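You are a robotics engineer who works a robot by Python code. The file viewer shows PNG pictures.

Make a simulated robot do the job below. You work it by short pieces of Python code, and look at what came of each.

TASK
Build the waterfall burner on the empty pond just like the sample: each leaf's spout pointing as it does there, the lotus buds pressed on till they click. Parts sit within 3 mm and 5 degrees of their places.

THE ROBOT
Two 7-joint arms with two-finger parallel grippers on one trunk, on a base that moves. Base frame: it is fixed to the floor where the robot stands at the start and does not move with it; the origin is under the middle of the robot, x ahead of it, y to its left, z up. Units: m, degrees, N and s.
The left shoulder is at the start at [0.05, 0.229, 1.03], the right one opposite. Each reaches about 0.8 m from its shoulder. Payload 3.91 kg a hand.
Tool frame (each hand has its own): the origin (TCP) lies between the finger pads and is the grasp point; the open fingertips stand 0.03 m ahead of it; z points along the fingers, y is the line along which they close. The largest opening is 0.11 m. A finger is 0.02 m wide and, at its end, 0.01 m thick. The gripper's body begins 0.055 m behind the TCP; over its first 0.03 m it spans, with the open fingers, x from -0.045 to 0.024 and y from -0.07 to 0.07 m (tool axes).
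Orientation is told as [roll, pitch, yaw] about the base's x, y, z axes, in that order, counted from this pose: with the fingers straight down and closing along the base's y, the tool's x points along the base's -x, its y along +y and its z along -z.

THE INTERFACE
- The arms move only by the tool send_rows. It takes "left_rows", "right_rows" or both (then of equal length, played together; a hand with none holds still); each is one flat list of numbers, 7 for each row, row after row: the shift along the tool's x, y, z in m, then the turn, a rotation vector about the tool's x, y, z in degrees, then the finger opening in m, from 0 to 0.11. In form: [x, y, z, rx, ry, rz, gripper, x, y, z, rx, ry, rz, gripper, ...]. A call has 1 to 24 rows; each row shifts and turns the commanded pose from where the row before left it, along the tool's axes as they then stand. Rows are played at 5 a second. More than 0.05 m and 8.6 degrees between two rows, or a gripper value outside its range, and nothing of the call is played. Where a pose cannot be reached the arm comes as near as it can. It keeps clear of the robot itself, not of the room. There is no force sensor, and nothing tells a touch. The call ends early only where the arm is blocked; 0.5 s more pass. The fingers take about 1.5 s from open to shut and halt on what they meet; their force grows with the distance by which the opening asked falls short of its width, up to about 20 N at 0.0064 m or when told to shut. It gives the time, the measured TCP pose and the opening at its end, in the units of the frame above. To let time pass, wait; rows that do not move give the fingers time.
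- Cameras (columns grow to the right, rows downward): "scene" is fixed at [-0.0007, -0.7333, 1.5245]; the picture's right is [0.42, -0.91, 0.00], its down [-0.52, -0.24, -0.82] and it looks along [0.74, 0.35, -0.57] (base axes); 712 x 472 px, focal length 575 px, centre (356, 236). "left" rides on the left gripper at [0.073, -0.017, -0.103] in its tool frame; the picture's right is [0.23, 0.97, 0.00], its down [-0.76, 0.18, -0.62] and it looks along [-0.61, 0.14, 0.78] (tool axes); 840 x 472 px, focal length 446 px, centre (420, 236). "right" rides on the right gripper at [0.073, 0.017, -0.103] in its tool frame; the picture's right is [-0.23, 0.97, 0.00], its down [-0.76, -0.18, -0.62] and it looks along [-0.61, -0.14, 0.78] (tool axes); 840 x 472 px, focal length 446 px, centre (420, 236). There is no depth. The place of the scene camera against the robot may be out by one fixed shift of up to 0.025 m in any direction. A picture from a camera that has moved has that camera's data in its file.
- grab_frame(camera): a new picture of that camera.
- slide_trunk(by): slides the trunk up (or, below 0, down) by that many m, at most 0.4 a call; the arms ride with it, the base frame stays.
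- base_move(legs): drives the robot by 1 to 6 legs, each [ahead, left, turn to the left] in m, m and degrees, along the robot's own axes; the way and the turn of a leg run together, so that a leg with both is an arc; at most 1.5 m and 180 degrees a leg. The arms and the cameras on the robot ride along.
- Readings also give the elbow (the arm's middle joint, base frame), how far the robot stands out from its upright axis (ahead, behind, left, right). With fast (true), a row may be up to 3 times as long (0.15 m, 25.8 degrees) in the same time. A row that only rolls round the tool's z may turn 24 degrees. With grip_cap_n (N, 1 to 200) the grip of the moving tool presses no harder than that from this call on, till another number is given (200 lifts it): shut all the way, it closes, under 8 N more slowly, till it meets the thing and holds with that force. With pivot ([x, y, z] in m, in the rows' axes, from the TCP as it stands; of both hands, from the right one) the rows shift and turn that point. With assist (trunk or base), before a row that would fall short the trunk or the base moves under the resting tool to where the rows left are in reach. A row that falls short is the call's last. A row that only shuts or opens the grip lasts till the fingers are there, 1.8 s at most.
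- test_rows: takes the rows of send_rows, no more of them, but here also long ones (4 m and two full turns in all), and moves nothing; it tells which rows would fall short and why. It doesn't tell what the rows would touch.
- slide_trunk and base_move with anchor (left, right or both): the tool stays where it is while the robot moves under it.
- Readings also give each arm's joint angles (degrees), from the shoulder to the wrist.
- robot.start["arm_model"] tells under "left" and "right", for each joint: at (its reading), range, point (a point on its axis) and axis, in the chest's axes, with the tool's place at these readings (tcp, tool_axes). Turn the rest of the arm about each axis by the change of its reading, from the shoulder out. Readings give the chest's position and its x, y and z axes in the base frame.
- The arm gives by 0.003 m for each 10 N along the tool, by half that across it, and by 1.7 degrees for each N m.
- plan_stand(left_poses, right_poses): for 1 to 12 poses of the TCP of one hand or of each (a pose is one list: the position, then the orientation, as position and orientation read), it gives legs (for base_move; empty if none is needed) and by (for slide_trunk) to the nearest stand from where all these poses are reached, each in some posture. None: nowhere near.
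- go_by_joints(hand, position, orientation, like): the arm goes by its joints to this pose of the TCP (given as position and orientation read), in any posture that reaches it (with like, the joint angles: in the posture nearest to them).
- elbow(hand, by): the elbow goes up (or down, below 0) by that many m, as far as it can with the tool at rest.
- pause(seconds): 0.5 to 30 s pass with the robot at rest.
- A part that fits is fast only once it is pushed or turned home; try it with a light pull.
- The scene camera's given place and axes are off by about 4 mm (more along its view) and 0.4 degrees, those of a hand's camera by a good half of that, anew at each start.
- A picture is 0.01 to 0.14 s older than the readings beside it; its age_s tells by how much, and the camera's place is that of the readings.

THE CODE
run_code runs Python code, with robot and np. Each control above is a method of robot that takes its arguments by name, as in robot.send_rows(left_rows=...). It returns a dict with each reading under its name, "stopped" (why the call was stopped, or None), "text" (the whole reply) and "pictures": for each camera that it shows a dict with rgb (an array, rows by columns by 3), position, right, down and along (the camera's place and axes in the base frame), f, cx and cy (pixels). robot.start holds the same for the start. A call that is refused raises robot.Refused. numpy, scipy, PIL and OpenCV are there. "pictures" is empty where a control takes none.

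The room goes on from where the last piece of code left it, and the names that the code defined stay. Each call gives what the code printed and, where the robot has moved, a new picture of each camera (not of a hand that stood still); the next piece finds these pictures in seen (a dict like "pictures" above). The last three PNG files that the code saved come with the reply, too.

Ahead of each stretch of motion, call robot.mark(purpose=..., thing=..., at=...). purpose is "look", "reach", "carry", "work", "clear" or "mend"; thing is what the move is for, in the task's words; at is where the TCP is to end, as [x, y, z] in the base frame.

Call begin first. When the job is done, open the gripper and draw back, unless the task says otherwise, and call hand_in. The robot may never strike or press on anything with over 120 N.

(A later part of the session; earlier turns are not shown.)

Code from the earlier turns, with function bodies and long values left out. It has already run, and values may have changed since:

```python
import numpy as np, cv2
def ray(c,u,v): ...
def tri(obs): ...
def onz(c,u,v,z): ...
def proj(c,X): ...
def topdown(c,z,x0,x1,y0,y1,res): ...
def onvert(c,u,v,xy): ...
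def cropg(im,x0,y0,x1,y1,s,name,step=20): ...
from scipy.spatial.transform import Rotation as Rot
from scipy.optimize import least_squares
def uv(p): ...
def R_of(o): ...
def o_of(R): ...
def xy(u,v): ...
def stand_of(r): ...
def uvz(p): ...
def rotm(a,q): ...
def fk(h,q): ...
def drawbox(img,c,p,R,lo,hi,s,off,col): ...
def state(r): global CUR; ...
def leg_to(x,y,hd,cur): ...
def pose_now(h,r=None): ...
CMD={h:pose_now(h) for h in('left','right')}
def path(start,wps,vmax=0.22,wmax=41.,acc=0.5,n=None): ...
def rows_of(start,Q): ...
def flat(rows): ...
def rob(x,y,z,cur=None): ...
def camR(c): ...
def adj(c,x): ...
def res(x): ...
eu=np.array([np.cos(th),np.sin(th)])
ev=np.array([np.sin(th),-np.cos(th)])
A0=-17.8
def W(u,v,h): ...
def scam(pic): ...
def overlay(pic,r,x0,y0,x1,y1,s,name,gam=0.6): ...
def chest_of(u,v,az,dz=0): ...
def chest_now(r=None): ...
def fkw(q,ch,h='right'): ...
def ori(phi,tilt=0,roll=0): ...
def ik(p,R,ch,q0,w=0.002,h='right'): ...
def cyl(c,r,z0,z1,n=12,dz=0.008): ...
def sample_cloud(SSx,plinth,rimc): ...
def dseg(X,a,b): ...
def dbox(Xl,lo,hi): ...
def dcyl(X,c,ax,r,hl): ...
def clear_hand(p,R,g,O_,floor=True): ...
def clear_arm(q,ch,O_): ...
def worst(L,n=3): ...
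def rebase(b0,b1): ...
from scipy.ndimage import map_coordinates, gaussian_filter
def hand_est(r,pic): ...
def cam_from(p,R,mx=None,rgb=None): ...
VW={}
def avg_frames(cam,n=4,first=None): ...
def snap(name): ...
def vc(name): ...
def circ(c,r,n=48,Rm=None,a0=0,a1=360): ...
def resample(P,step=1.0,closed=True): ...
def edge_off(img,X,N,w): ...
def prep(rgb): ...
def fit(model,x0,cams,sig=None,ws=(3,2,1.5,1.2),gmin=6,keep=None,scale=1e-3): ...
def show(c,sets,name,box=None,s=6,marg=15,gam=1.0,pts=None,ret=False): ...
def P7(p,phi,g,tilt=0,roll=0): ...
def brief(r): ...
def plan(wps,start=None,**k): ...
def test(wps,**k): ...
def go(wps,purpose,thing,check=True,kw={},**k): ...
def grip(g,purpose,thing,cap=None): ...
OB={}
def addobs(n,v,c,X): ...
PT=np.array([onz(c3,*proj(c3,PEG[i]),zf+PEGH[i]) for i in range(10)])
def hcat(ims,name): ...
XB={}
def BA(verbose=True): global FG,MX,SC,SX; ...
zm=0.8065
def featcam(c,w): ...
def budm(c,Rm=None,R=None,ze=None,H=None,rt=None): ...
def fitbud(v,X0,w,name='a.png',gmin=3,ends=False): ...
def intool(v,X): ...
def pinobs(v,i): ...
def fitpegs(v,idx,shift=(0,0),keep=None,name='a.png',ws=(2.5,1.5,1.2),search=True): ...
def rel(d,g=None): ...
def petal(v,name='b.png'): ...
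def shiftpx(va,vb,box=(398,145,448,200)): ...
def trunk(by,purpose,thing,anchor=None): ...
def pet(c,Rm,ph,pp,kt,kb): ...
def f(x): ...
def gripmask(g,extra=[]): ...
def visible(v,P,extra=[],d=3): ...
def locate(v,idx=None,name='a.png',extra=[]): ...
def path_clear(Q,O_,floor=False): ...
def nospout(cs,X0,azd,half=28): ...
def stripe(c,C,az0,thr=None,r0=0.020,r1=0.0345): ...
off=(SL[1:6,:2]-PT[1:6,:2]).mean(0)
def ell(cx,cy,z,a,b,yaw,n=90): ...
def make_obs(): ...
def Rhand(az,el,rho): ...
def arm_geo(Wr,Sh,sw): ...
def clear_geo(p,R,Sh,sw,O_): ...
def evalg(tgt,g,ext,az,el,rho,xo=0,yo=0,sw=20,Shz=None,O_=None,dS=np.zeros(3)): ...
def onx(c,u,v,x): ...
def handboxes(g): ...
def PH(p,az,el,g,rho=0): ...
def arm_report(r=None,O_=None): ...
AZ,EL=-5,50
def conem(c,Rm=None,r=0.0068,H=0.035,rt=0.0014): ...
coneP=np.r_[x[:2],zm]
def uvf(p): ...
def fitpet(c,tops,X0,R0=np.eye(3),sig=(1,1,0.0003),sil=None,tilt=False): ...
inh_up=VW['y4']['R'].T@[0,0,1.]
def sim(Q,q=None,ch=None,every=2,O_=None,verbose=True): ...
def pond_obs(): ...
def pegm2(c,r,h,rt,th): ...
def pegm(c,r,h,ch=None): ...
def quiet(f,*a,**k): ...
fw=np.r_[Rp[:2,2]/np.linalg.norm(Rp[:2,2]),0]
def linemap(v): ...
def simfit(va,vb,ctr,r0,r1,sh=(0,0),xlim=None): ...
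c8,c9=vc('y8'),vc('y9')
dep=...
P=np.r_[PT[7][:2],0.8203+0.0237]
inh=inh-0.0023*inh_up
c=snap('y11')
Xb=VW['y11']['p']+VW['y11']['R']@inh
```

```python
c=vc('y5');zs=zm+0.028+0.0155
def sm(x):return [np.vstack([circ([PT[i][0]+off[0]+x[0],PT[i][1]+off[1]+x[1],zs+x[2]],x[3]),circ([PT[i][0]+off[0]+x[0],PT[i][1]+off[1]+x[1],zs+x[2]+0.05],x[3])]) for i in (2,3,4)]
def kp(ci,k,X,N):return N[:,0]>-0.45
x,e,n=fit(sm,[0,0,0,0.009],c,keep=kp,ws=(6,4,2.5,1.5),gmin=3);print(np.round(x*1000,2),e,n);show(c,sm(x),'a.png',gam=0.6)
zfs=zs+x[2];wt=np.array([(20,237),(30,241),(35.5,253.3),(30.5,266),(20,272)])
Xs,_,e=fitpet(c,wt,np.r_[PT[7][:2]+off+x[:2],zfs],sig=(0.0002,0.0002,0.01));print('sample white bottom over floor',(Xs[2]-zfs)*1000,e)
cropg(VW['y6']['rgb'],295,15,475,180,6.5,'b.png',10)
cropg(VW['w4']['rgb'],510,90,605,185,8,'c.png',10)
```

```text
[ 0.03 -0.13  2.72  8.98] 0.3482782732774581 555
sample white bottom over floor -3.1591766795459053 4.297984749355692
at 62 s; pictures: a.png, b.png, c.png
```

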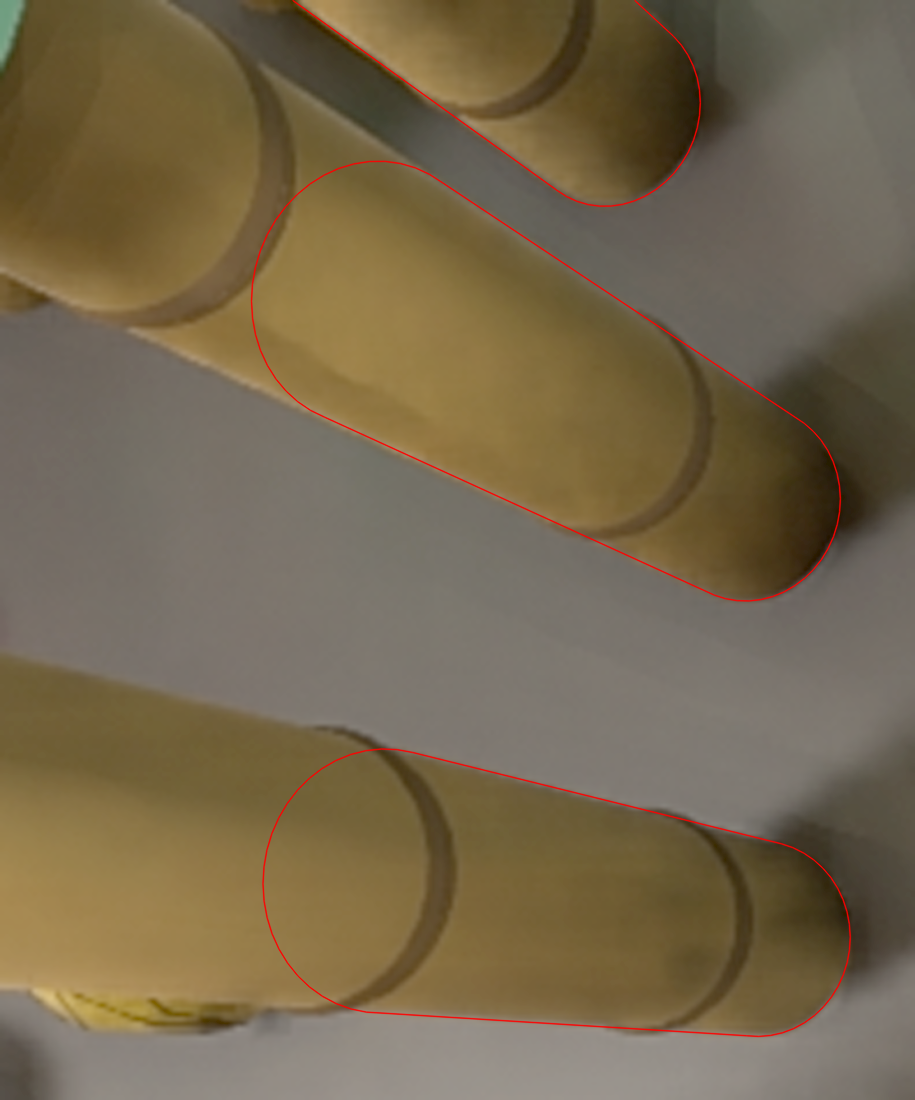

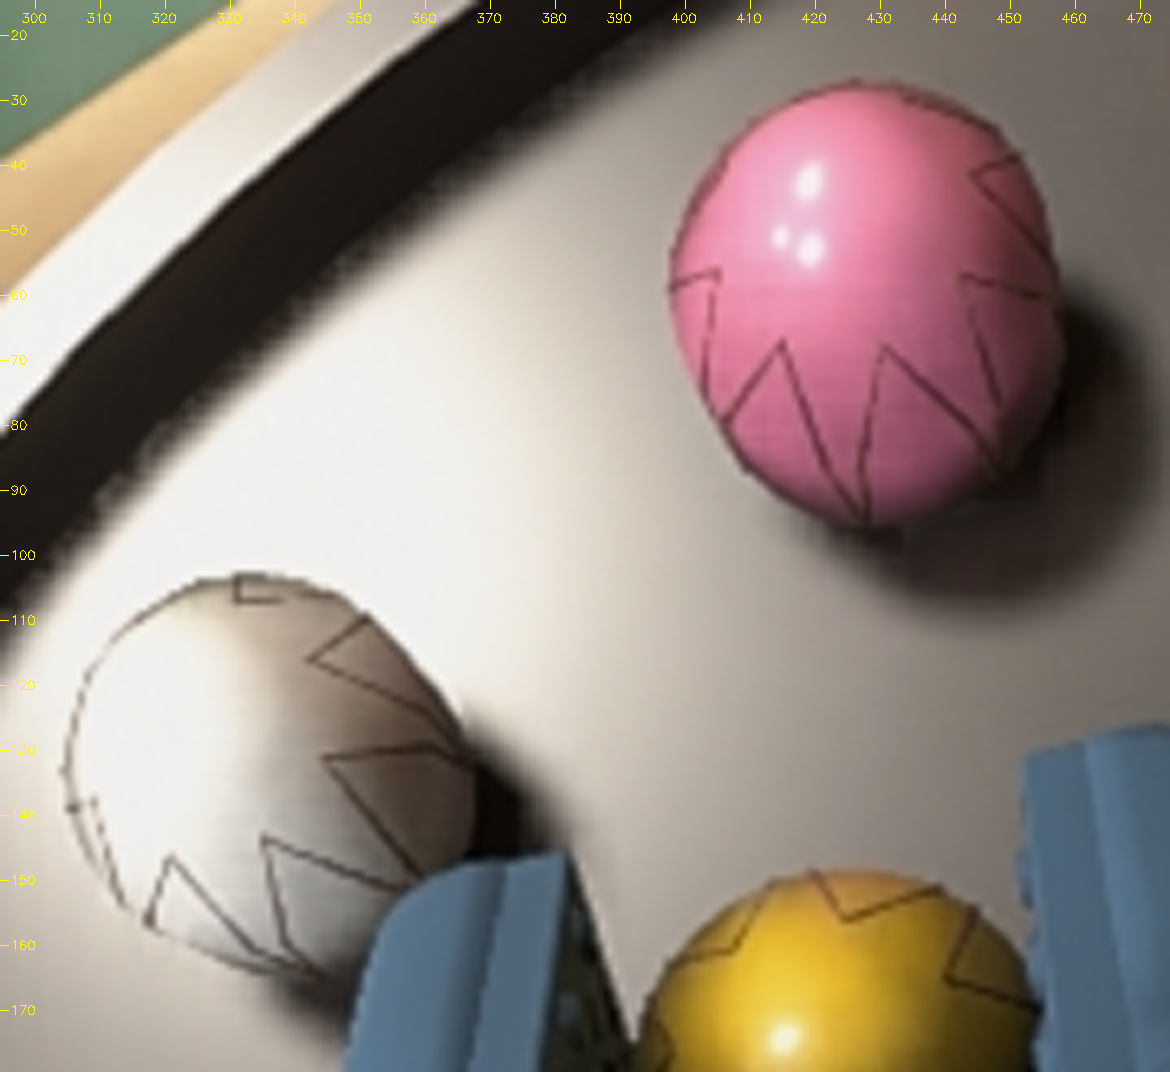

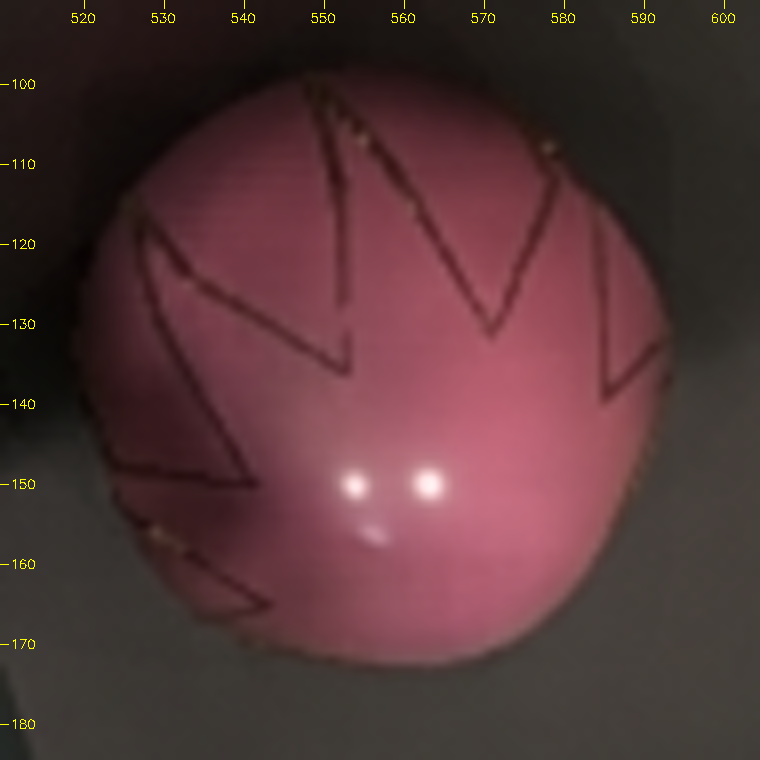

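```python
zfl=PT[0][2]-0.01585
wy=np.array([(331,107),(342,116),(344.5,131.2),(335,143.3),(321,146),(309,137.5)]);py=np.array([(444.3,41.5),(442.3,57),(430.5,67.5),(415,67),(405.3,56.3)]);pw=np.array([(543.5,165.2),(541.7,150),(553,136.3),(571.2,131.5),(585.3,139.5)])
for nm,v,t_,i in [('white','y6',wy,7),('pink','y6',py,8),('pink','w4',pw,8)]:
    Xs,_,e=fitpet(vc(v),t_,np.r_[PT[i][:2],zfl],sig=(0.0002,0.0002,0.01));print(nm,v,'over floor',np.round((Xs-np.r_[PT[i][:2],zfl])*1000,2),round(e,1))
# two-view ring of the pink bud: free radius and centre
def f(x):
    a=proj(vc('y6'),pet(x[:3],np.eye(3),x[3],[x[4],0,0,0],[0,-1,-2,-3,-4],[]))-py
    b=proj(vc('w4'),pet(x[:3],np.eye(3),x[5],[x[4],0,0,0],[0,-1,-2,-3,-4],[]))-pw
    return np.r_[a.ravel(),b.ravel()]
best=min((least_squares(f,[*PT[8][:2],0.844,p1,0.0072,p2],x_scale=[1e-3]*3+[.1,1e-3,.1]) for p1 in np.arange(0,6.28,1.5) for p2 in np.arange(0,6.28,1.5)),key=lambda s:s.cost)
print(np.round((best.x[:3]-np.r_[PT[8][:2],zfl])*1000,2),best.x[4],best.cost)
# mat height from its front edge seen in several views
for v,qs in [('v4',[(100,73),(700,11)]),('v5',[(100,128),(700,62)])]:pass
cropg(VW['v5']['rgb'],0,40,840,160,1.6,'a.png',20)
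```

```text
white y6 over floor [ 0.13  0.   -2.11] 2.4
pink y6 over floor [ 0.39 -0.22 -3.05] 4.5
pink w4 over floor [ 0.13 -0.09 -2.39] 2.4
[ 0.26 -0.34 20.85] 0.007113259483524457 0.7369806955218816
at 62 s; pictures: a.png
```

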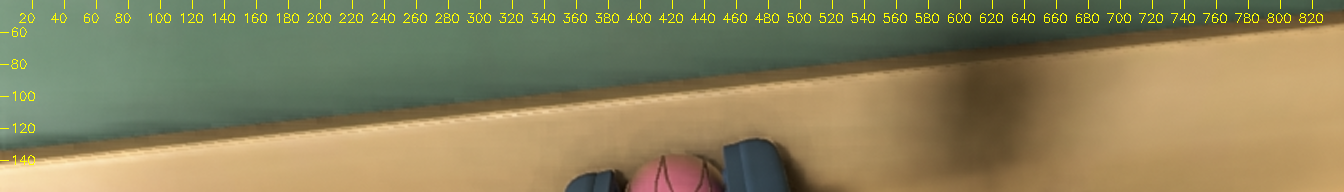

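```python
def relpose(v,ref,idx):
    """height of the hand in view v against view ref, from the pegs alone"""
    fitpegs(v,idx,name=None) if False else None
    w=VW[ref];cr=vc(ref);Pp=[onz(cr,*OB['peg%d'%i][ref],XB['peg%d'%i][2]) for i in idx]
    def f(e):
        c=cam_from(w['p']+e[:3],w['R']@Rot.from_rotvec(e[3:]).as_matrix())
        return np.concatenate([(e[3:]-Rot.from_matrix(w['R0'].T@VW[v]['R0']).as_rotvec())/0.0015]+[(proj(c,P)-OB['peg%d'%i][v])/0.15 for P,i in zip(Pp,idx)])
    return np.round(least_squares(f,np.zeros(6),x_scale=1e-3).x[:3]*1000,2)
def budz(v,ref='y8'):
    """scale of the yellow and the white bud against view ref"""
    P=np.r_[PT[7][:2],0.844];cr=vc(ref);a=simfit(ref,v,(421.5,179),18,30,(1,-1),(398,449));b=simfit(ref,v,proj(cr,P-[0,0,0.006]),0,28,proj(vc(v),P)-proj(cr,P))
    print('yellow',a[:3],'white',b[:3],'yellow higher than in',ref,'by mm',round((a[2]-b[2])*138,2))
d0=np.array([-0.0004,0.0004,0])
r=go([(rel(d0+[0,0,-0.001]),0,0.02),(rel(d0+[0,0,-0.0131]),0,0.02)],'work','yellow lotus bud')
c=snap('y12');quiet(locate,'y12',[4,5],name=None)
Xb=VW['y12']['p']+VW['y12']['R']@inh;print('offset mm',np.round((PT[9]-Xb)*1000,2),relpose('y12','y8',[4,5]));budz('y12')
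r=go([(rel(np.array([0,0,-0.0045])+0.0015*fw),0,0.01)],'work','yellow lotus bud')
c=snap('y13');quiet(locate,'y13',[4,5],name=None)
Xb=VW['y13']['p']+VW['y13']['R']@inh;print('offset mm',np.round((PT[9]-Xb)*1000,2),relpose('y13','y8',[4,5]));budz('y13')
```

```text
4 rows: every row is in reach
t 63.0 stopped None | uvh [0.519 0.275 0.049] err mm [1.5 0.  1.3] deg [ 0.33 -0.38 -0.16] grip 0.021
   q [56.7, 136.0, -96.2, 86.8, -30.5, 90.3, -134.0] elbow [0.346 0.15  0.321] chest z 1.0126
offset mm [-0.04 -0.17 10.13] [-0.43 -0.53  2.16]
yellow [ 0.9531 -1.067  -0.0169] white [ 2.626   0.0117 -0.0174] yellow higher than in y8 by mm 0.07
3 rows: every row is in reach
t 63.9 stopped None | uvh [0.519 0.277 0.05 ] err mm [ 0.1 -2.8  6.1] deg [ 0.21 -0.37 -0.33] grip 0.0212
   q [56.8, 135.8, -96.5, 86.6, -30.4, 90.3, -134.1] elbow [0.346 0.151 0.318] chest z 1.0139
offset mm [-0.05 -0.32 10.94] [-0.37 -0.29  1.1 ]
yellow [ 0.5267 -1.2458 -0.0125] white [ 1.5489 -0.2056 -0.0105] yellow higher than in y8 by mm -0.28
at 64 s; pictures: scene, right
```

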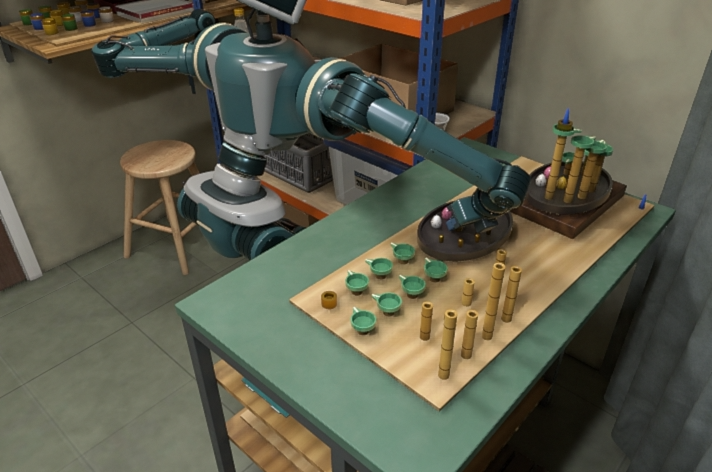

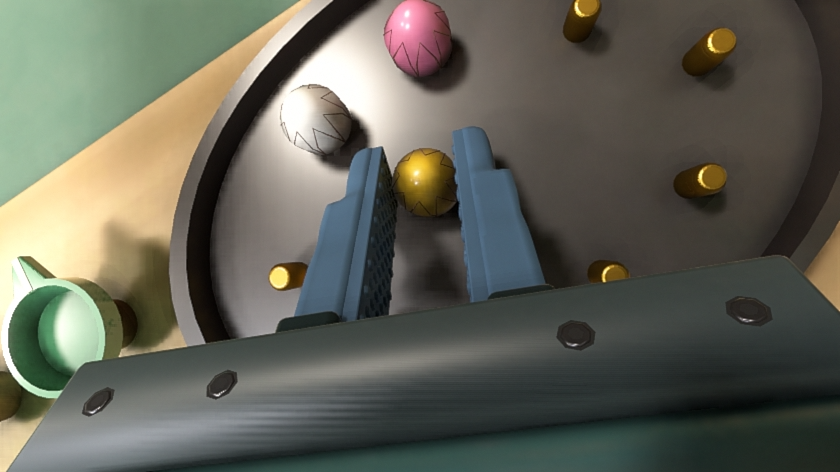

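```python
def hold(n,purpose,thing,cap=None):
    robot.mark(purpose=purpose,thing=thing,at=[round(float(x),4) for x in CMD['right'][:3]])
    r=state(robot.send_rows(right_rows=[0,0,0,0,0,0,float(CMD['right'][6])]*n,**({} if cap is None else dict(grip_cap_n=cap))));brief(r);return r
def fingpx(v):
    g=VW[v]['rgb'].astype(np.float32).mean(2);out=[]
    for y0,xa,xb in[(160,484,499),(178,342,354)]:
        row=g[y0-2:y0+3,xa:xb+1].mean(0);d=np.abs(np.diff(row));w=np.maximum(d-0.4*d.max(),0);out.append(round(float(xa+0.5+(w*np.arange(len(d))).sum()/w.sum()),2))
    return out
r=go([(rel(np.array([0,0,0.0055])-0.0015*fw),0,0.03)],'work','yellow lotus bud')
r=hold(4,'work','yellow lotus bud',cap=1)
c=snap('y14');print(fingpx('y13'),fingpx('y14'),fingpx('y9'),fingpx('y10'));budz('y14')
r=go([(rel([0,0,0.003]),0,0.008)],'work','yellow lotus bud')
c=snap('y15');print(fingpx('y15'));budz('y15')
```

```text
2 rows: every row is in reach
t 64.5 stopped None | uvh [0.519 0.277 0.05 ] err mm [ 1.2 -1.7  0.6] deg [ 0.51 -0.33  0.06] grip 0.0212
   q [56.7, 135.9, -96.3, 86.8, -30.5, 90.4, -134.0] elbow [0.348 0.152 0.318] chest z 1.0136
t 65.4 stopped None | uvh [0.519 0.277 0.05 ] err mm [ 1.2 -1.9  0.6] deg [0.35 0.11 0.16] grip 0.0218
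   q [56.5, 135.8, -96.1, 86.8, -30.8, 90.3, -133.9] elbow [0.348 0.152 0.318] chest z 1.0139
[492.14, 347.33] [492.62, 346.5] [494.26, 346.5] [494.5, 346.5]
yellow [ 0.111  -1.6293 -0.0107] white [ 1.3921 -0.9939 -0.0114] yellow higher than in y8 by mm 0.1
2 rows: every row is in reach
t 66.3 stopped None | uvh [0.519 0.276 0.051] err mm [ 1.3 -0.3 -1.1] deg [ 0.08 -0.06  0.1 ] grip 0.0219
   q [56.4, 136.3, -95.7, 87.2, -30.8, 90.2, -133.9] elbow [0.346 0.146 0.324] chest z 1.0139
[492.76, 346.41]
yellow [ 1.2077 -1.0325 -0.0235] white [ 3.9615  0.2474 -0.0228] yellow higher than in y8 by mm -0.1
at 66 s; pictures: scene
```

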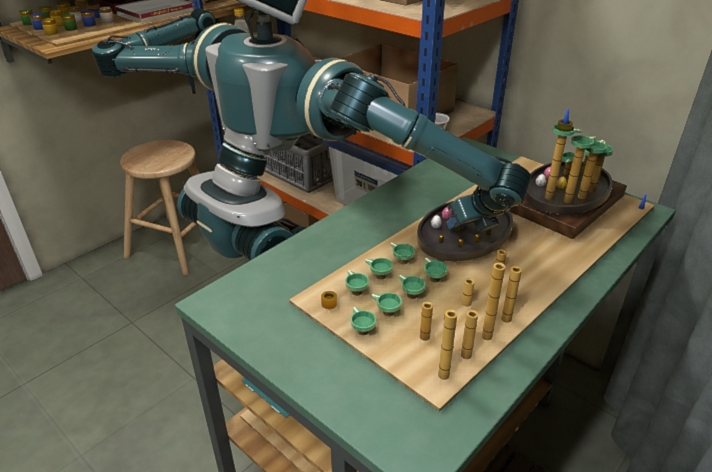

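```python
def track(va,vb,P,half=12,guess=None):
    A,B=linemap(va),linemap(vb);ga=VW[va]['rgb'].astype(np.float32).mean(2);gb=VW[vb]['rgb'].astype(np.float32).mean(2)
    ca,cb=vc(va),vc(vb);qa=proj(ca,P);qb=proj(cb,P) if guess is None else qa+guess;sc=((P-ca['position'])@ca['along'])/((P-cb['position'])@cb['along'])
    Y,X=np.mgrid[-half:half+1,-half:half+1];a=map_coordinates(A,[qa[1]+Y,qa[0]+X],order=3).ravel()
    f=lambda z:map_coordinates(B,[qb[1]+z[1]+sc*Y,qb[0]+z[0]+sc*X],order=3).ravel()*z[2]-a
    s_=min((least_squares(f,[dx,dy,1.]) for dx in(-1,1) for dy in(-1.5,0,1.5)),key=lambda s:s.cost);return qa,qb+s_.x[:2]
def rise(va,vb,fixed,Pb):
    obs=[track(va,vb,P) for P in fixed];w=VW[va]
    def cam(e):return cam_from(w['p']+e[:3],w['R']@Rot.from_rotvec(e[3:6]).as_matrix())
    qa,qb=track(va,vb,Pb)
    def f(e):
        c=cam(e);return np.concatenate([(proj(c,P)-o[1])/0.15 for P,o in zip(fixed,obs)]+[(proj(c,Pb+[0,0,e[6]])-qb)/0.15,(e[3:6]-Rot.from_matrix(w['R0'].T@VW[vb]['R0']).as_rotvec())/0.002])
    s_=least_squares(f,np.r_[VW[vb]['p']-w['p'],0,0,0,0],x_scale=1e-3,loss='soft_l1');sd=np.sqrt(np.diag(np.linalg.inv(s_.jac.T@s_.jac)))
    print(va,vb,'hand',np.round(s_.x[:3]*1000,2),'bud rose mm',round(s_.x[6]*1000,2),'+-',round(sd[6]*1000,2),'cost',round(s_.cost,1))
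camdir=np.r_[-np.cos(np.radians(A0-85)),-np.sin(np.radians(A0-85)),0]
Pw=np.r_[PT[7][:2],0.8425]+0.007*camdir;Pp=np.r_[PT[8][:2],0.8425]+0.007*camdir
cw5=vc('w5');leaftip=onz(cw5,25,180,0.8368);leafrim=onz(cw5,138,268,0.8368)
rise('w5','w6',[Pp,PT[6],PT[6]-[0,0,0.0158]+0.004*camdir,leaftip,leafrim],Pw)
rise('v10','v11',[PT[0],PT[7],PT[6],PT[0]-[0,0,0.0158]+0.004*camdir,PT[6]-[0,0,0.0158]+0.004*camdir],Pp)
```

```text
w5 w6 hand [-0.47 -1.38  4.79] bud rose mm 3.08 +- 0.11 cost 2.7
v10 v11 hand [-0.2  -0.53  4.02] bud rose mm 0.11 +- 0.14 cost 4.2
at 66 s; pictures: none, as the robot has not moved
```

```python
r=go([(rel([0,0,0.002]),0,0.004)],'work','yellow lotus bud',kw=dict(grip_cap_n=2))
c=snap('y16');budz('y16')
```

```text
3 rows: every row is in reach
t 67.1 stopped None | uvh [0.519 0.277 0.054] err mm [ 1.5 -1.5 -0.1] deg [-0.08  0.06  0.  ] grip 0.0218
   q [54.9, 136.6, -95.3, 87.2, -29.7, 90.2, -134.4] elbow [0.348 0.145 0.325] chest z 1.0119
yellow [ 2.8223  0.073  -0.0417] white [ 7.4124  2.7194 -0.0429] yellow higher than in y8 by mm 0.17
at 67 s; pictures: scene
```

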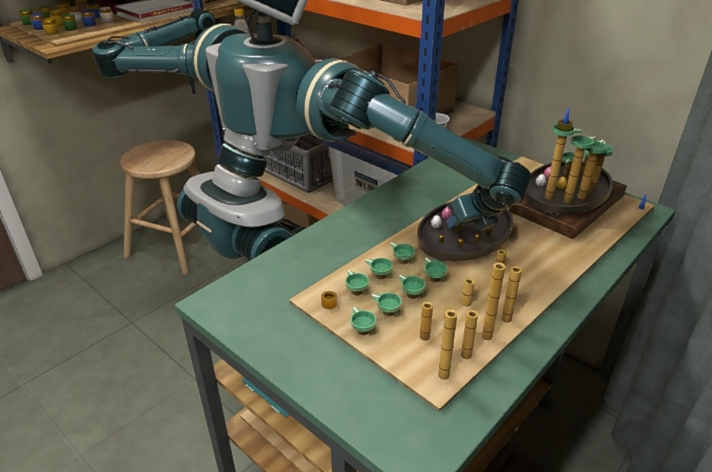

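```python
for v in ['y7','y8','y9','y10','y11','y12','y13']:
    for n in OB:OB[n].pop(v,None)
BUDPOS={k:np.r_[PT[i][:2],0.8203] for k,i in(('pink',8),('white',7),('yellow',9))};PO=pond_obs()
AZ3=-86;Rw=Rhand(AZ3,EL,0);wc=np.r_[PT[7][:2],0.8318];terr=np.array([0.0008,-0.0002,0])
Gw=wc-Rw@[-0.005,0,0.026]-terr
st0=rel([0,0,0],0.029)
wps=[(rel([0,0,0.03],0.029),0.02,0.08),(PH(Gw+[0,0,0.035],AZ3,EL,0.029),0.02,0.1),(PH(Gw,AZ3,EL,0.029),0,0.05)]
Q,_=plan(wps,start=st0);print(path_clear(Q,PO))
L=clear_hand(Gw+terr,Rw,0.029,PO,False);print(worst(L,6));_=sim(Q,every=4)
if test(wps):
    r=grip(0.029,'clear','yellow lotus bud',cap=200)
    r=go(wps,'mend','white lotus bud')
    c=snap('w7');locate('w7',name=None);print('bud in tool',np.round(intool('w7',wc)*1000,1))
```

```text
[(0.002, 't+', 'white'), (0.003, 't+', 'white'), (0.004, 't-', 'white')]
[(0.003, 't+', 'white'), (0.003, 't-', 'white'), (0.007, 't+', 'pink'), (0.01, 't-', 'rim'), (0.011, 'f+', 'yellow'), (0.012, 't+', 'yellow')]
0 [  54.  137.  -94.   87.  -29.   91. -134.] e 0.0 elbow [0.346 0.144 0.329] [(0.183, 'wrist', 'leaf1')] [(0.133, 't+', 'plinth')]
4 [  53.  140.  -90.   92.  -33.   96. -139.] e 0.0 elbow [0.342 0.132 0.342] [(0.169, 'wrist', 'leaf1')] [(0.153, 'body', 'rim')]
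8 [  54.  139.  -93.   96.  -38.   93. -144.] e 0.0 elbow [0.341 0.136 0.334] [(0.161, 'wrist', 'leaf1')] [(0.142, 'body', 'plinth')]
9 [  55.  139.  -94.   96.  -38.   93. -144.] e 0.0 elbow [0.342 0.138 0.332] [(0.161, 'wrist', 'leaf1')] [(0.14, 'body', 'plinth')]
11 rows: every row is in reach
t 67.7 stopped None | uvh [0.52  0.277 0.054] err mm [ 1.5 -1.6  0.1] deg [-0.03  0.12  0.06] grip 0.0286
   q [54.9, 136.5, -95.3, 87.1, -29.7, 90.3, -134.4] elbow [0.348 0.145 0.325] chest z 1.012
10 rows: every row is in reach
t 70.2 stopped None | uvh [0.503 0.236 0.048] err mm [ 1.6  0.1 -0.7] deg [ 0.31 -0.04 -0.24] grip 0.0286
   q [55.0, 138.7, -94.1, 96.0, -38.3, 93.0, -143.4] elbow [0.343 0.136 0.33 ] chest z 1.0119
w7 6 d mm [0.7  0.04] [ 4.68 15.88] 0.17 148
pose corr mm [-0.54 -0.06 -0.23] cost 0.8 track err [ 0.3 -0.4 -0.7]
bud in tool [-4.4  0.3 25.6]
at 70 s; pictures: scene, right
```

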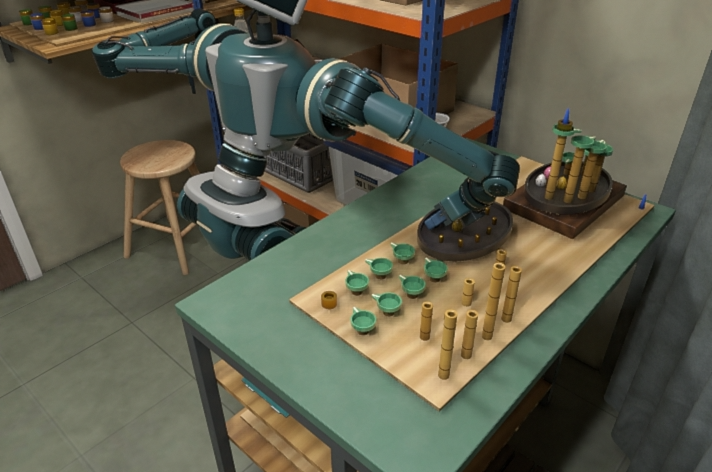

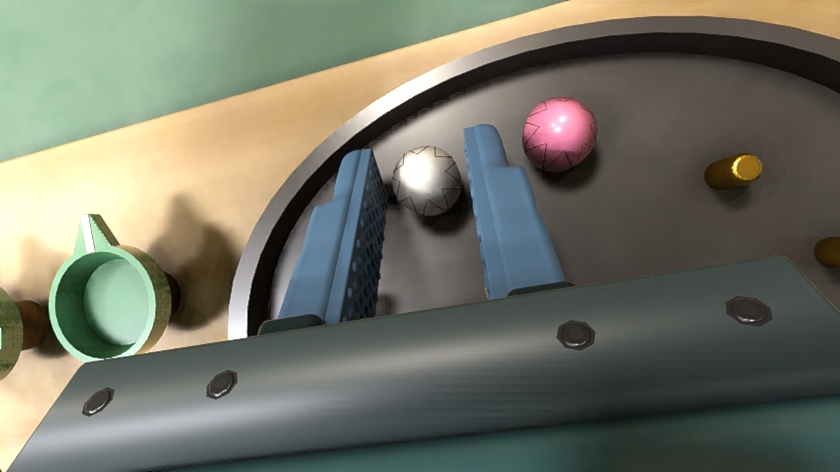

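```python
OB['peg6'].pop('w7')
r=grip(0.0,'mend','white lotus bud');c=snap('w8');quiet(locate,'w8',[6],name=None)
r=go([(rel([0,0,0.0112]),0,0.02)],'mend','white lotus bud')
c=snap('w9');quiet(locate,'w9',[6],name=None)
def budz2(v,ref):
    P=np.r_[PT[8][:2],0.844];cr=vc(ref);a=simfit(ref,v,(422,176),18,30,(0,0),(398,449));b=simfit(ref,v,proj(cr,P-[0,0,0.004]),0,29,proj(vc(v),P)-proj(cr,P))
    print('white',a[:3],'pink',b[:3],'hand higher by',round(-b[2]*138,2),'white higher than in',ref,'by mm',round((a[2]-b[2])*138,2))
budz2('w9','w8');print('hand moved',np.round((VW['w9']['p']-VW['w8']['p'])*1000,2))
```

```text
t 70.7 stopped None | uvh [0.503 0.236 0.048] err mm [ 1.7  0.1 -0.8] deg [ 0.31 -0.04 -0.24] grip 0.0201
   q [55.0, 138.6, -94.1, 96.0, -38.3, 93.0, -143.4] elbow [0.343 0.136 0.33 ] chest z 1.0119
4 rows: every row is in reach
t 71.8 stopped None | uvh [0.503 0.237 0.06 ] err mm [ 1.1 -0.9  0.2] deg [ 0.28 -0.11 -0.3 ] grip 0.0201
   q [54.5, 139.4, -92.5, 95.9, -37.8, 94.4, -143.0] elbow [0.342 0.137 0.332] chest z 1.0119
white [-0.0047 -0.0087  0.0003] pink [-7.8794  7.9113 -0.0715] hand higher by 9.87 white higher than in w8 by mm 9.91
hand moved [ 0.08 -0.39 11.57]
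at 72 s; pictures: scene, right
```

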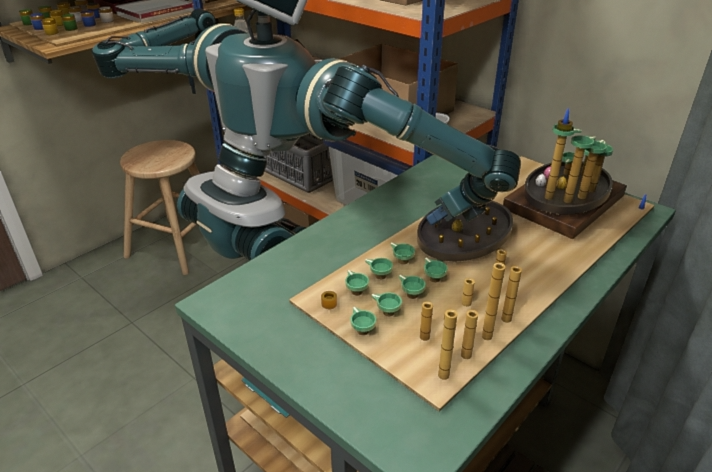

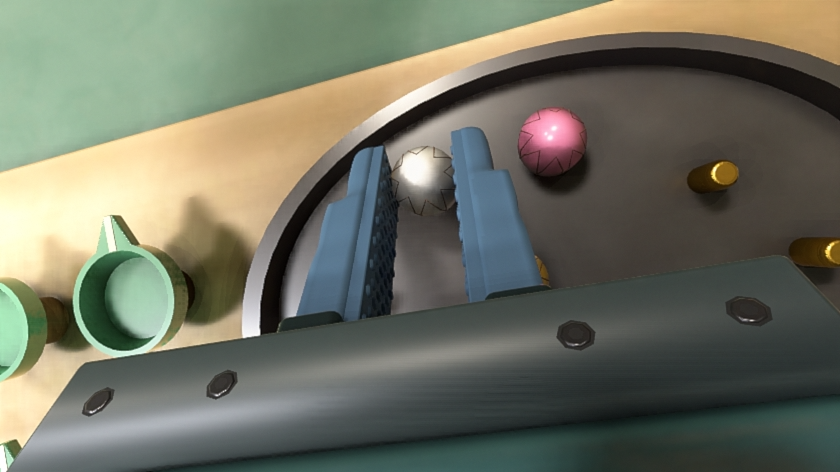

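```python
fw=np.r_[Rw[:2,2]/np.linalg.norm(Rw[:2,2]),0];d0=np.array([0,0.0002,0])
r=go([(rel(d0+[0,0,-0.0118]),0,0.02),(rel(d0+[0,0,-0.0172]+0.0015*fw),0,0.01)],'work','white lotus bud')
c=snap('w10');quiet(locate,'w10',[6],name=None);budz2('w10','w8')
```

```text
6 rows: every row is in reach
t 73.2 stopped None | uvh [0.503 0.237 0.047] err mm [ 0.7 -2.   4.2] deg [ 0.36  0.1  -0.21] grip 0.0201
   q [55.2, 138.3, -94.4, 95.7, -38.4, 92.9, -143.4] elbow [0.34  0.139 0.33 ] chest z 1.0121
white [-0.0155  0.0099 -0.0001] pink [-0.9638 -0.5494  0.0078] hand higher by -1.08 white higher than in w8 by mm -1.09
at 73 s; pictures: scene, right
```

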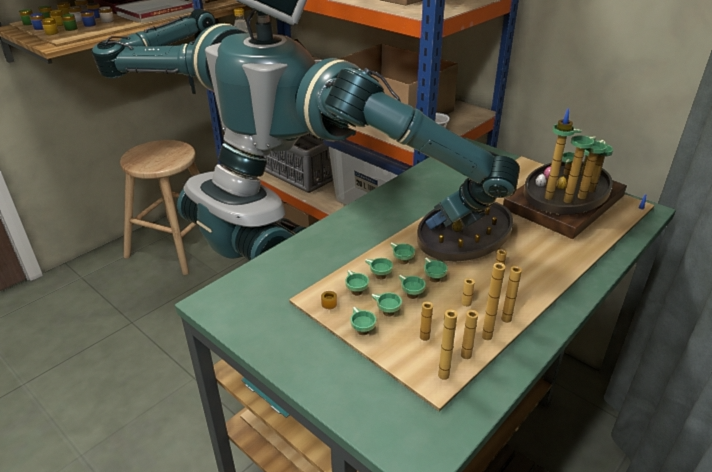

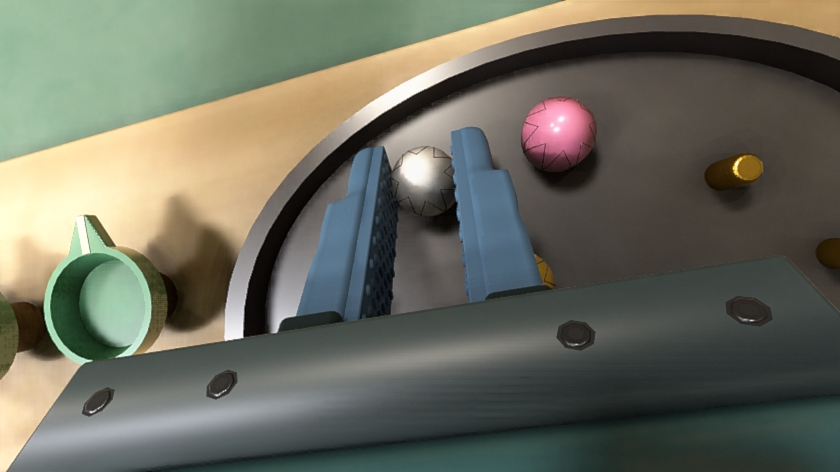

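```python
r=go([(rel(np.array([0,0,0.0046])-0.0015*fw),0,0.03)],'work','white lotus bud')
r=hold(4,'work','white lotus bud',cap=1)
c=snap('w11');budz2('w11','w10')
r=go([(rel([0,0,0.0035]),0,0.008)],'work','white lotus bud')
c=snap('w12');budz2('w12','w10')
```

```text
2 rows: every row is in reach
t 73.9 stopped None | uvh [0.503 0.237 0.047] err mm [ 1.3 -0.7 -0.4] deg [ 0.34  0.03 -0.27] grip 0.0201
   q [55.2, 138.4, -94.2, 95.8, -38.4, 93.0, -143.4] elbow [0.34  0.139 0.33 ] chest z 1.0116
t 74.7 stopped None | uvh [0.503 0.237 0.046] err mm [ 1.3 -0.8 -0.5] deg [ 0.55  0.02 -0.31] grip 0.0214
   q [55.1, 138.2, -94.3, 95.7, -38.4, 93.2, -143.3] elbow [0.341 0.142 0.332] chest z 1.012
white [-0.1413 -0.0873  0.0002] pink [-0.0823  0.1583  0.0007] hand higher by -0.1 white higher than in w10 by mm -0.07
3 rows: every row is in reach
t 75.8 stopped None | uvh [0.504 0.237 0.05 ] err mm [ 2.3 -0.6 -0.7] deg [ 0.36  0.1  -0.01] grip 0.0215
   q [55.0, 138.6, -93.8, 95.9, -38.3, 93.3, -143.3] elbow [0.342 0.138 0.327] chest z 1.012
white [ 0.9132  0.5423 -0.0155] pink [-1.3018  1.8779 -0.0198] hand higher by 2.73 white higher than in w10 by mm 0.59
at 76 s; pictures: scene
```

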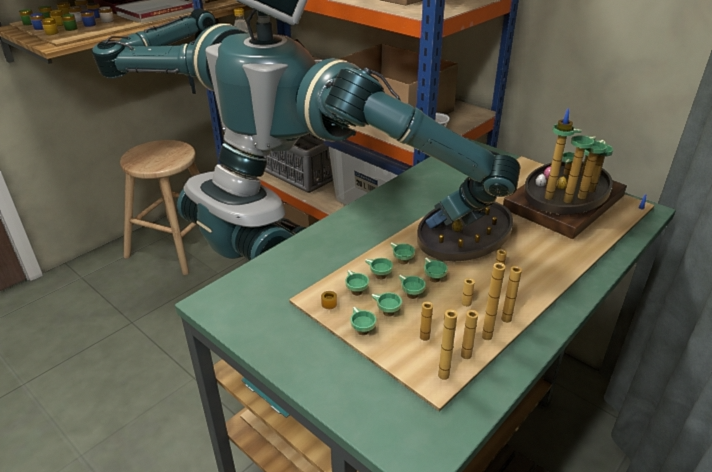

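```python
r=go([(rel([0,0,0.002]),0,0.008)],'work','white lotus bud')
c=snap('w13');budz2('w13','w12');budz2('w13','w10')
```

```text
2 rows: every row is in reach
t 76.5 stopped None | uvh [0.503 0.237 0.051] err mm [ 1.3 -1.2 -1.2] deg [ 0.36  0.1  -0.01] grip 0.0213
   q [54.9, 138.7, -93.5, 95.9, -38.3, 93.6, -143.2] elbow [0.339 0.14  0.332] chest z 1.012
white [ 0.9332  0.9253 -0.0166] pink [-1.1549  1.7724 -0.0142] hand higher by 1.96 white higher than in w12 by mm -0.33
white [ 0.3702 -0.3753  0.0198] pink [-2.279   3.7483 -0.0285] hand higher by 3.93 white higher than in w10 by mm 6.67
at 77 s; pictures: scene
```

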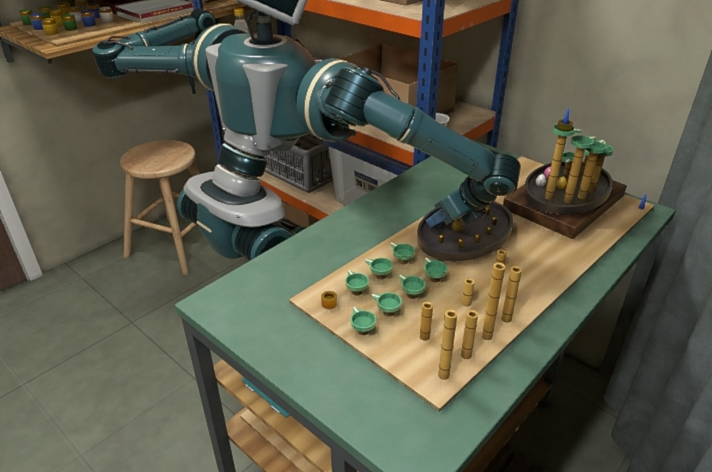

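```python
print(simfit('w10','w13',(422,176),18,30,(1.85,1.5),(398,449)))
for v in ['w8','w9','w10']:OB['peg6'].pop(v,None)
ZM=0.808
def make_obs2():
    O_=make_obs();O_['rim']=O_['rim']+[0,0,0.0024];O_['plinth']=O_['plinth']+[0,0,0.0035];return O_
OBS=make_obs2()
c=vc('y1');x,e,n=fit(lambda x:[conem([x[0],x[1],ZM],None,x[2],x[3])],[coneP[0],coneP[1],0.0066,0.035],c,sig=[.01,.01,.001,.003]);coneP=np.r_[x[:2],ZM];print(uvz(coneP),x[2:])
chn=chest_now();Sh0=chn[0]+chn[1]@[0.05,-0.229,0];print(uvz(Sh0))
res_=[]
for hg in [0.021,0.023]:
 for el in [32,35,38,41]:
  for az in [5,7,9,11,13]:
    for rho in [0,6]:
        o=evalg(coneP+[0,0,hg],0.022,0.026,az,el,rho,xo=-0.01,sw=0,Shz=Sh0[2])
        if o[0]<0.607:res_.append((min(o[1][0][0],o[2][0][0]),hg,el,az,rho,round(float(o[0]),3))+o[1:3])
for t_ in sorted(res_,reverse=True)[:16]:print(t_)
```

```text
[ 1.8527  1.5369 -0.0298  0.0025  0.887 ]
[0.898 0.514 0.002] [0.00638876 0.03602371]
[ 0.527 -0.077  0.205]
(0.005, 0.021, 35, 9, 6, 0.602, [(0.005, 'fore2', 'leaf2')], [(0.005, 'body', 'rim'), (0.015, 'bump', 'rim'), (0.019, 'body', 'stem4')])
(0.004, 0.023, 35, 11, 6, 0.597, [(0.004, 'fore2', 'leaf2')], [(0.006, 'body', 'rim'), (0.012, 'bump', 'rim'), (0.016, 'body', 'stem4')])
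(0.004, 0.023, 35, 9, 6, 0.602, [(0.004, 'fore2', 'leaf2')], [(0.007, 'body', 'rim'), (0.015, 'bump', 'rim'), (0.019, 'body', 'stem4')])
(0.004, 0.021, 35, 13, 6, 0.592, [(0.004, 'wrist', 'leaf3')], [(0.004, 'body', 'rim'), (0.008, 'bump', 'rim'), (0.013, 'body', 'stem4')])
(0.004, 0.021, 35, 11, 6, 0.597, [(0.005, 'fore2', 'leaf2')], [(0.004, 'body', 'rim'), (0.011, 'bump', 'rim'), (0.016, 'body', 'stem4')])
(0.003, 0.023, 35, 13, 6, 0.592, [(0.003, 'fore2', 'leaf2')], [(0.006, 'body', 'rim'), (0.008, 'bump', 'rim'), (0.013, 'body', 'stem4')])
(0.003, 0.023, 35, 11, 0, 0.596, [(0.004, 'fore2', 'leaf2')], [(0.003, 'body', 'rim'), (0.015, 'bump', 'rim'), (0.017, 'body', 'stem4')])
(0.003, 0.023, 35, 9, 0, 0.601, [(0.004, 'fore2', 'leaf2')], [(0.003, 'body', 'rim'), (0.019, 'bump', 'rim'), (0.021, 'body', 'stem4')])
(0.003, 0.023, 35, 7, 0, 0.606, [(0.003, 'fore2', 'leaf2')], [(0.003, 'body', 'rim'), (0.022, 'bump', 'rim'), (0.023, 'body', 'leaf4')])
(0.003, 0.023, 32, 13, 6, 0.589, [(0.009, 'wrist', 'leaf3')], [(0.003, 'body', 'rim'), (0.007, 'bump', 'rim'), (0.013, 'body', 'stem4')])
(0.003, 0.023, 32, 9, 6, 0.6, [(0.014, 'fore2', 'leaf2')], [(0.003, 'body', 'rim'), (0.015, 'bump', 'rim'), (0.019, 'body', 'stem4')])
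(0.003, 0.023, 32, 7, 6, 0.605, [(0.013, 'fore2', 'leaf2')], [(0.003, 'body', 'rim'), (0.019, 'bump', 'rim'), (0.022, 'body', 'stem4')])
(0.002, 0.023, 35, 13, 0, 0.591, [(0.002, 'wrist', 'leaf3')], [(0.003, 'body', 'rim'), (0.011, 'bump', 'rim'), (0.014, 'body', 'stem4')])
(0.002, 0.023, 32, 11, 6, 0.594, [(0.013, 'wrist', 'leaf3')], [(0.002, 'body', 'rim'), (0.011, 'bump', 'rim'), (0.016, 'body', 'stem4')])
(0.001, 0.021, 35, 13, 0, 0.591, [(0.003, 'wrist', 'leaf3')], [(0.001, 'body', 'rim'), (0.011, 'bump', 'rim'), (0.014, 'body', 'stem4')])
(0.001, 0.021, 35, 11, 0, 0.596, [(0.005, 'fore2', 'leaf2')], [(0.001, 'body', 'rim'), (0.015, 'bump', 'rim'), (0.017, 'body', 'stem4')])
at 77 s; pictures: none, as the robot has not moved
```

```python
hg=0.022;cg=coneP+[0,0,hg]
for el,az,rho in [(33,9.5,10.5),(33,11,10.5),(34,9.5,10.5),(32,9.5,10.5),(32,11,10.5),(31,10,10.5)]:
    print(el,az,rho,[evalg(cg,0.022,0.026,az,el,rho,xo=-0.01,sw=sw,Shz=Sh0[2])[:3] for sw in (0,)],evalg(cg,0.022,0.026,az,el,rho,xo=-0.01,sw=-30,Shz=Sh0[2])[1],evalg(cg,0.022,0.026,az,el,rho,xo=-0.01,sw=30,Shz=Sh0[2])[1])
EC,AC,RC=32.5,10,10.5
for dv,dh in [(0,0.3),(0.1,0.3),(0.2,0.3),(0.1,0.6),(0.2,0.6),(0.1,0.1)]:
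    out=[]
    for b in [0.01,0.02,0.04,0.07,0.10,0.14,0.18]:
        t_=cg+np.r_[-b*eu+b*dv*ev,b*dh];o=evalg(t_,0.022,0.026,AC,EC,RC,xo=-0.01,sw=20,Shz=Sh0[2]);out.append((round(float(o[0]),3),min(o[1][0],o[2][0])[0]))
    print(dv,dh,out)
```

```text
33 9.5 10.5 [(np.float64(0.5997370937999924), [(0.012, 'fore2', 'leaf2')], [(0.006, 'body', 'rim'), (0.012, 'bump', 'rim'), (0.018, 'body', 'stem4')])] [(0.011, 'fore2', 'stem2')] [(0.006, 'fore2', 'leaf2')]
33 11 10.5 [(np.float64(0.5957342372842721), [(0.011, 'fore2', 'leaf2')], [(0.006, 'body', 'rim'), (0.009, 'bump', 'rim'), (0.016, 'body', 'stem4')])] [(0.01, 'fore2', 'stem2')] [(0.005, 'fore2', 'leaf2')]
34 9.5 10.5 [(np.float64(0.6005321156626084), [(0.008, 'fore2', 'leaf2')], [(0.007, 'body', 'rim'), (0.012, 'bump', 'rim'), (0.018, 'body', 'stem4')])] [(0.009, 'fore2', 'stem2')] [(0.003, 'fore2', 'leaf2')]
32 9.5 10.5 [(np.float64(0.5989941495101918), [(0.015, 'fore2', 'stem2')], [(0.005, 'body', 'rim'), (0.011, 'bump', 'rim'), (0.018, 'body', 'stem4')])] [(0.013, 'fore2', 'stem2')] [(0.009, 'fore2', 'leaf2')]
32 11 10.5 [(np.float64(0.5949371138378092), [(0.014, 'fore2', 'stem2')], [(0.004, 'body', 'rim'), (0.008, 'bump', 'rim'), (0.015, 'body', 'stem4')])] [(0.012, 'fore2', 'stem2')] [(0.008, 'fore2', 'leaf2')]
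31 10 10.5 [(np.float64(0.5969262478093523), [(0.016, 'fore2', 'stem2')], [(0.003, 'body', 'rim'), (0.01, 'bump', 'rim'), (0.016, 'bump', 'plinth')])] [(0.014, 'fore2', 'stem2')] [(0.012, 'fore2', 'leaf2')]
0 0.3 [(0.595, 0.008), (0.591, 0.011), (0.585, 0.017), (0.577, 0.026), (0.571, 0.031), (0.565, 0.04), (0.562, 0.055)]
0.1 0.3 [(0.595, 0.008), (0.593, 0.011), (0.589, 0.017), (0.584, 0.027), (0.58, 0.039), (0.579, 0.054), (0.58, 0.071)]
0.2 0.3 [(0.596, 0.008), (0.595, 0.011), (0.593, 0.018), (0.591, 0.029), (0.59, 0.043), (0.593, 0.067), (0.598, 0.086)]
0.1 0.6 [(0.595, 0.011), (0.593, 0.016), (0.588, 0.023), (0.583, 0.029), (0.58, 0.037), (0.579, 0.056), (0.582, 0.079)]
0.2 0.6 [(0.596, 0.011), (0.594, 0.017), (0.592, 0.027), (0.59, 0.035), (0.59, 0.046), (0.593, 0.069), (0.6, 0.093)]
0.1 0.1 [(0.596, 0.006), (0.593, 0.007), (0.589, 0.009), (0.585, 0.014), (0.582, 0.022), (0.58, 0.042), (0.581, 0.05)]
at 77 s; pictures: none, as the robot has not moved
```

```python
EC,AC,RC=33,9.5,10.5;Rc=Rhand(AC,EC,RC);locc=np.array([-0.01,0,0.026]);Gc=cg-Rc@locc
def back(b):return np.r_[-b*eu+b*0.15*ev,b*0.5]
terr=np.array([0.001,-0.001,-0.001])
st0=rel([0,0,0],0.029)
wps=[(rel([0,0,0.055],0.029),0.03,0.1),(PH(W(0.59,0.43,0.135),-35,45,0.026,4),0.1),(PH(Gc+back(0.19)-0.012*np.r_[ev,0],5,35,0.024,9),0.06),(PH(Gc+back(0.07)-terr,AC,EC,0.024,RC),0,0.12)]
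Q,_=plan(wps,start=st0);print(path_clear(Q,PO));qe=sim(Q)
test(wps+[(PH(Gc-terr,AC,EC,0.024,RC),0,0.12)])
```

```text
[(0.005, 't+', 'white'), (0.007, 't-', 'white'), (0.012, 't+', 'pink')]
0 [  54.  140.  -92.   96.  -38.   95. -143.] e 0.0 elbow [0.339 0.134 0.335] [(0.161, 'wrist', 'leaf1')] [(0.144, 'body', 'plinth')]
2 [  52.  142.  -86.   93.  -34.  100. -140.] e 0.0 elbow [0.342 0.128 0.349] [(0.165, 'wrist', 'leaf1')] [(0.161, 'body', 'rim')]
4 [  50.  134.  -86.   76.  -26.  102. -131.] e 0.0 elbow [0.368 0.157 0.335] [(0.179, 'wrist', 'leaf1')] [(0.133, 't+', 'plinth')]
6 [  49.  126.  -85.   60.  -18.  102. -120.] e 0.0 elbow [0.397 0.183 0.315] [(0.199, 'wrist', 'leaf1')] [(0.102, 't+', 'rim')]
8 [  48.  118.  -84.   44.  -13.  101. -108.] e 0.0 elbow [0.427 0.205 0.292] [(0.213, 'fore1', 'leaf1')] [(0.091, 't+', 'rim')]
10 [ 46. 111. -81.  33.  -8.  96. -95.] e 0.0 elbow [0.453 0.218 0.273] [(0.194, 'fore1', 'leaf1')] [(0.085, 't+', 'plinth')]
12 [ 45. 109. -77.  32.  -5.  84. -82.] e 0.0 elbow [0.465 0.222 0.266] [(0.177, 'fore1', 'leaf1')] [(0.08, 't-', 'stem2')]
14 [ 43. 107. -73.  37.  -4.  67. -72.] e 0.0 elbow [0.475 0.224 0.263] [(0.146, 'fore1', 'leaf1')] [(0.07, 'body', 'leaf2')]
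16 [ 40. 103. -68.  40.  -7.  58. -69.] e 0.0 elbow [0.491 0.229 0.251] [(0.108, 'wrist', 'leaf2')] [(0.05, 'body', 'leaf3')]
18 [ 38.  98. -62.  40. -13.  52. -65.] e 0.0 elbow [0.51  0.232 0.233] [(0.067, 'wrist', 'leaf2')] [(0.035, 'body', 'leaf3')]
19 [ 38.  97. -60.  40. -14.  51. -64.] e 0.0 elbow [0.515 0.233 0.228] [(0.06, 'wrist', 'leaf2')] [(0.033, 'body', 'leaf3')]
24 rows: every row is in reach
at 77 s; pictures: scene
```

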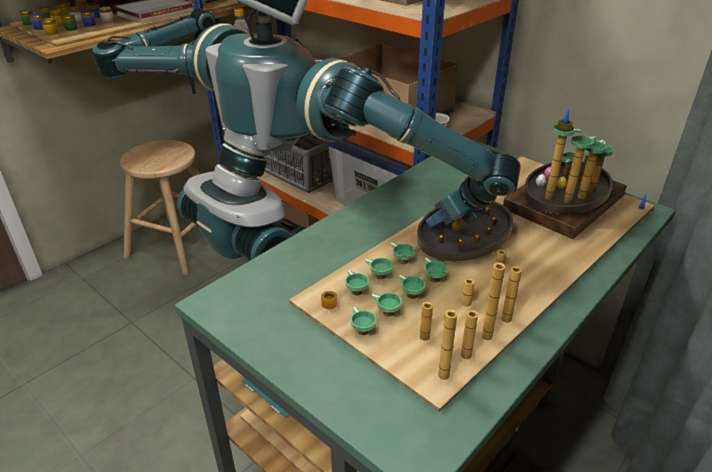

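```python
r=grip(0.029,'clear','white lotus bud',cap=200)
r=go(wps,'reach','incense cone');arm_report()
c=snap('c1');print(np.round((VW['c1']['p0']-CMD['right'][:3])*1000,1))
x,e,n=fit(lambda x:[conem([x[0],x[1],ZM],None,x[2],x[3])],[coneP[0],coneP[1],0.0064,0.036],c,sig=[.01,.01,.001,.003],ws=(6,4,2,1.5));print(np.round((x[:2]-coneP[:2])*1000,1),x[2:],e)
show(c,[conem(np.r_[x[:2],ZM],None,x[2],x[3])],'a.png',s=10)
```

```text
t 77.1 stopped None | uvh [0.503 0.237 0.052] err mm [ 1.2 -1.2 -0.9] deg [ 0.36  0.1  -0.01] grip 0.0293
   q [54.9, 138.7, -93.5, 95.9, -38.2, 93.6, -143.2] elbow [0.339 0.14  0.332] chest z 1.0121
20 rows: every row is in reach
t 81.5 stopped None | uvh [0.813 0.526 0.081] err mm [ 1.2 -3.9 -0.5] deg [ 0.09 -0.17 -0.24] grip 0.0247
   q [36.8, 95.4, -57.2, 37.2, -16.5, 52.2, -63.1] elbow [0.523 0.234 0.219] chest z 1.0119
   clear arm [(0.06, 'wrist', 'leaf2'), (0.063, 'fore2', 'leaf2')] hand [(0.036, 'body', 'leaf3'), (0.038, 'body', 'stem3'), (0.041, 'body', 'leaf4')]
[ 1.6 -4.  -0.6]
[ 1.  -0.8] [0.00641593 0.03680135] 0.27776607352080873
at 82 s; pictures: scene, right, a.png
```

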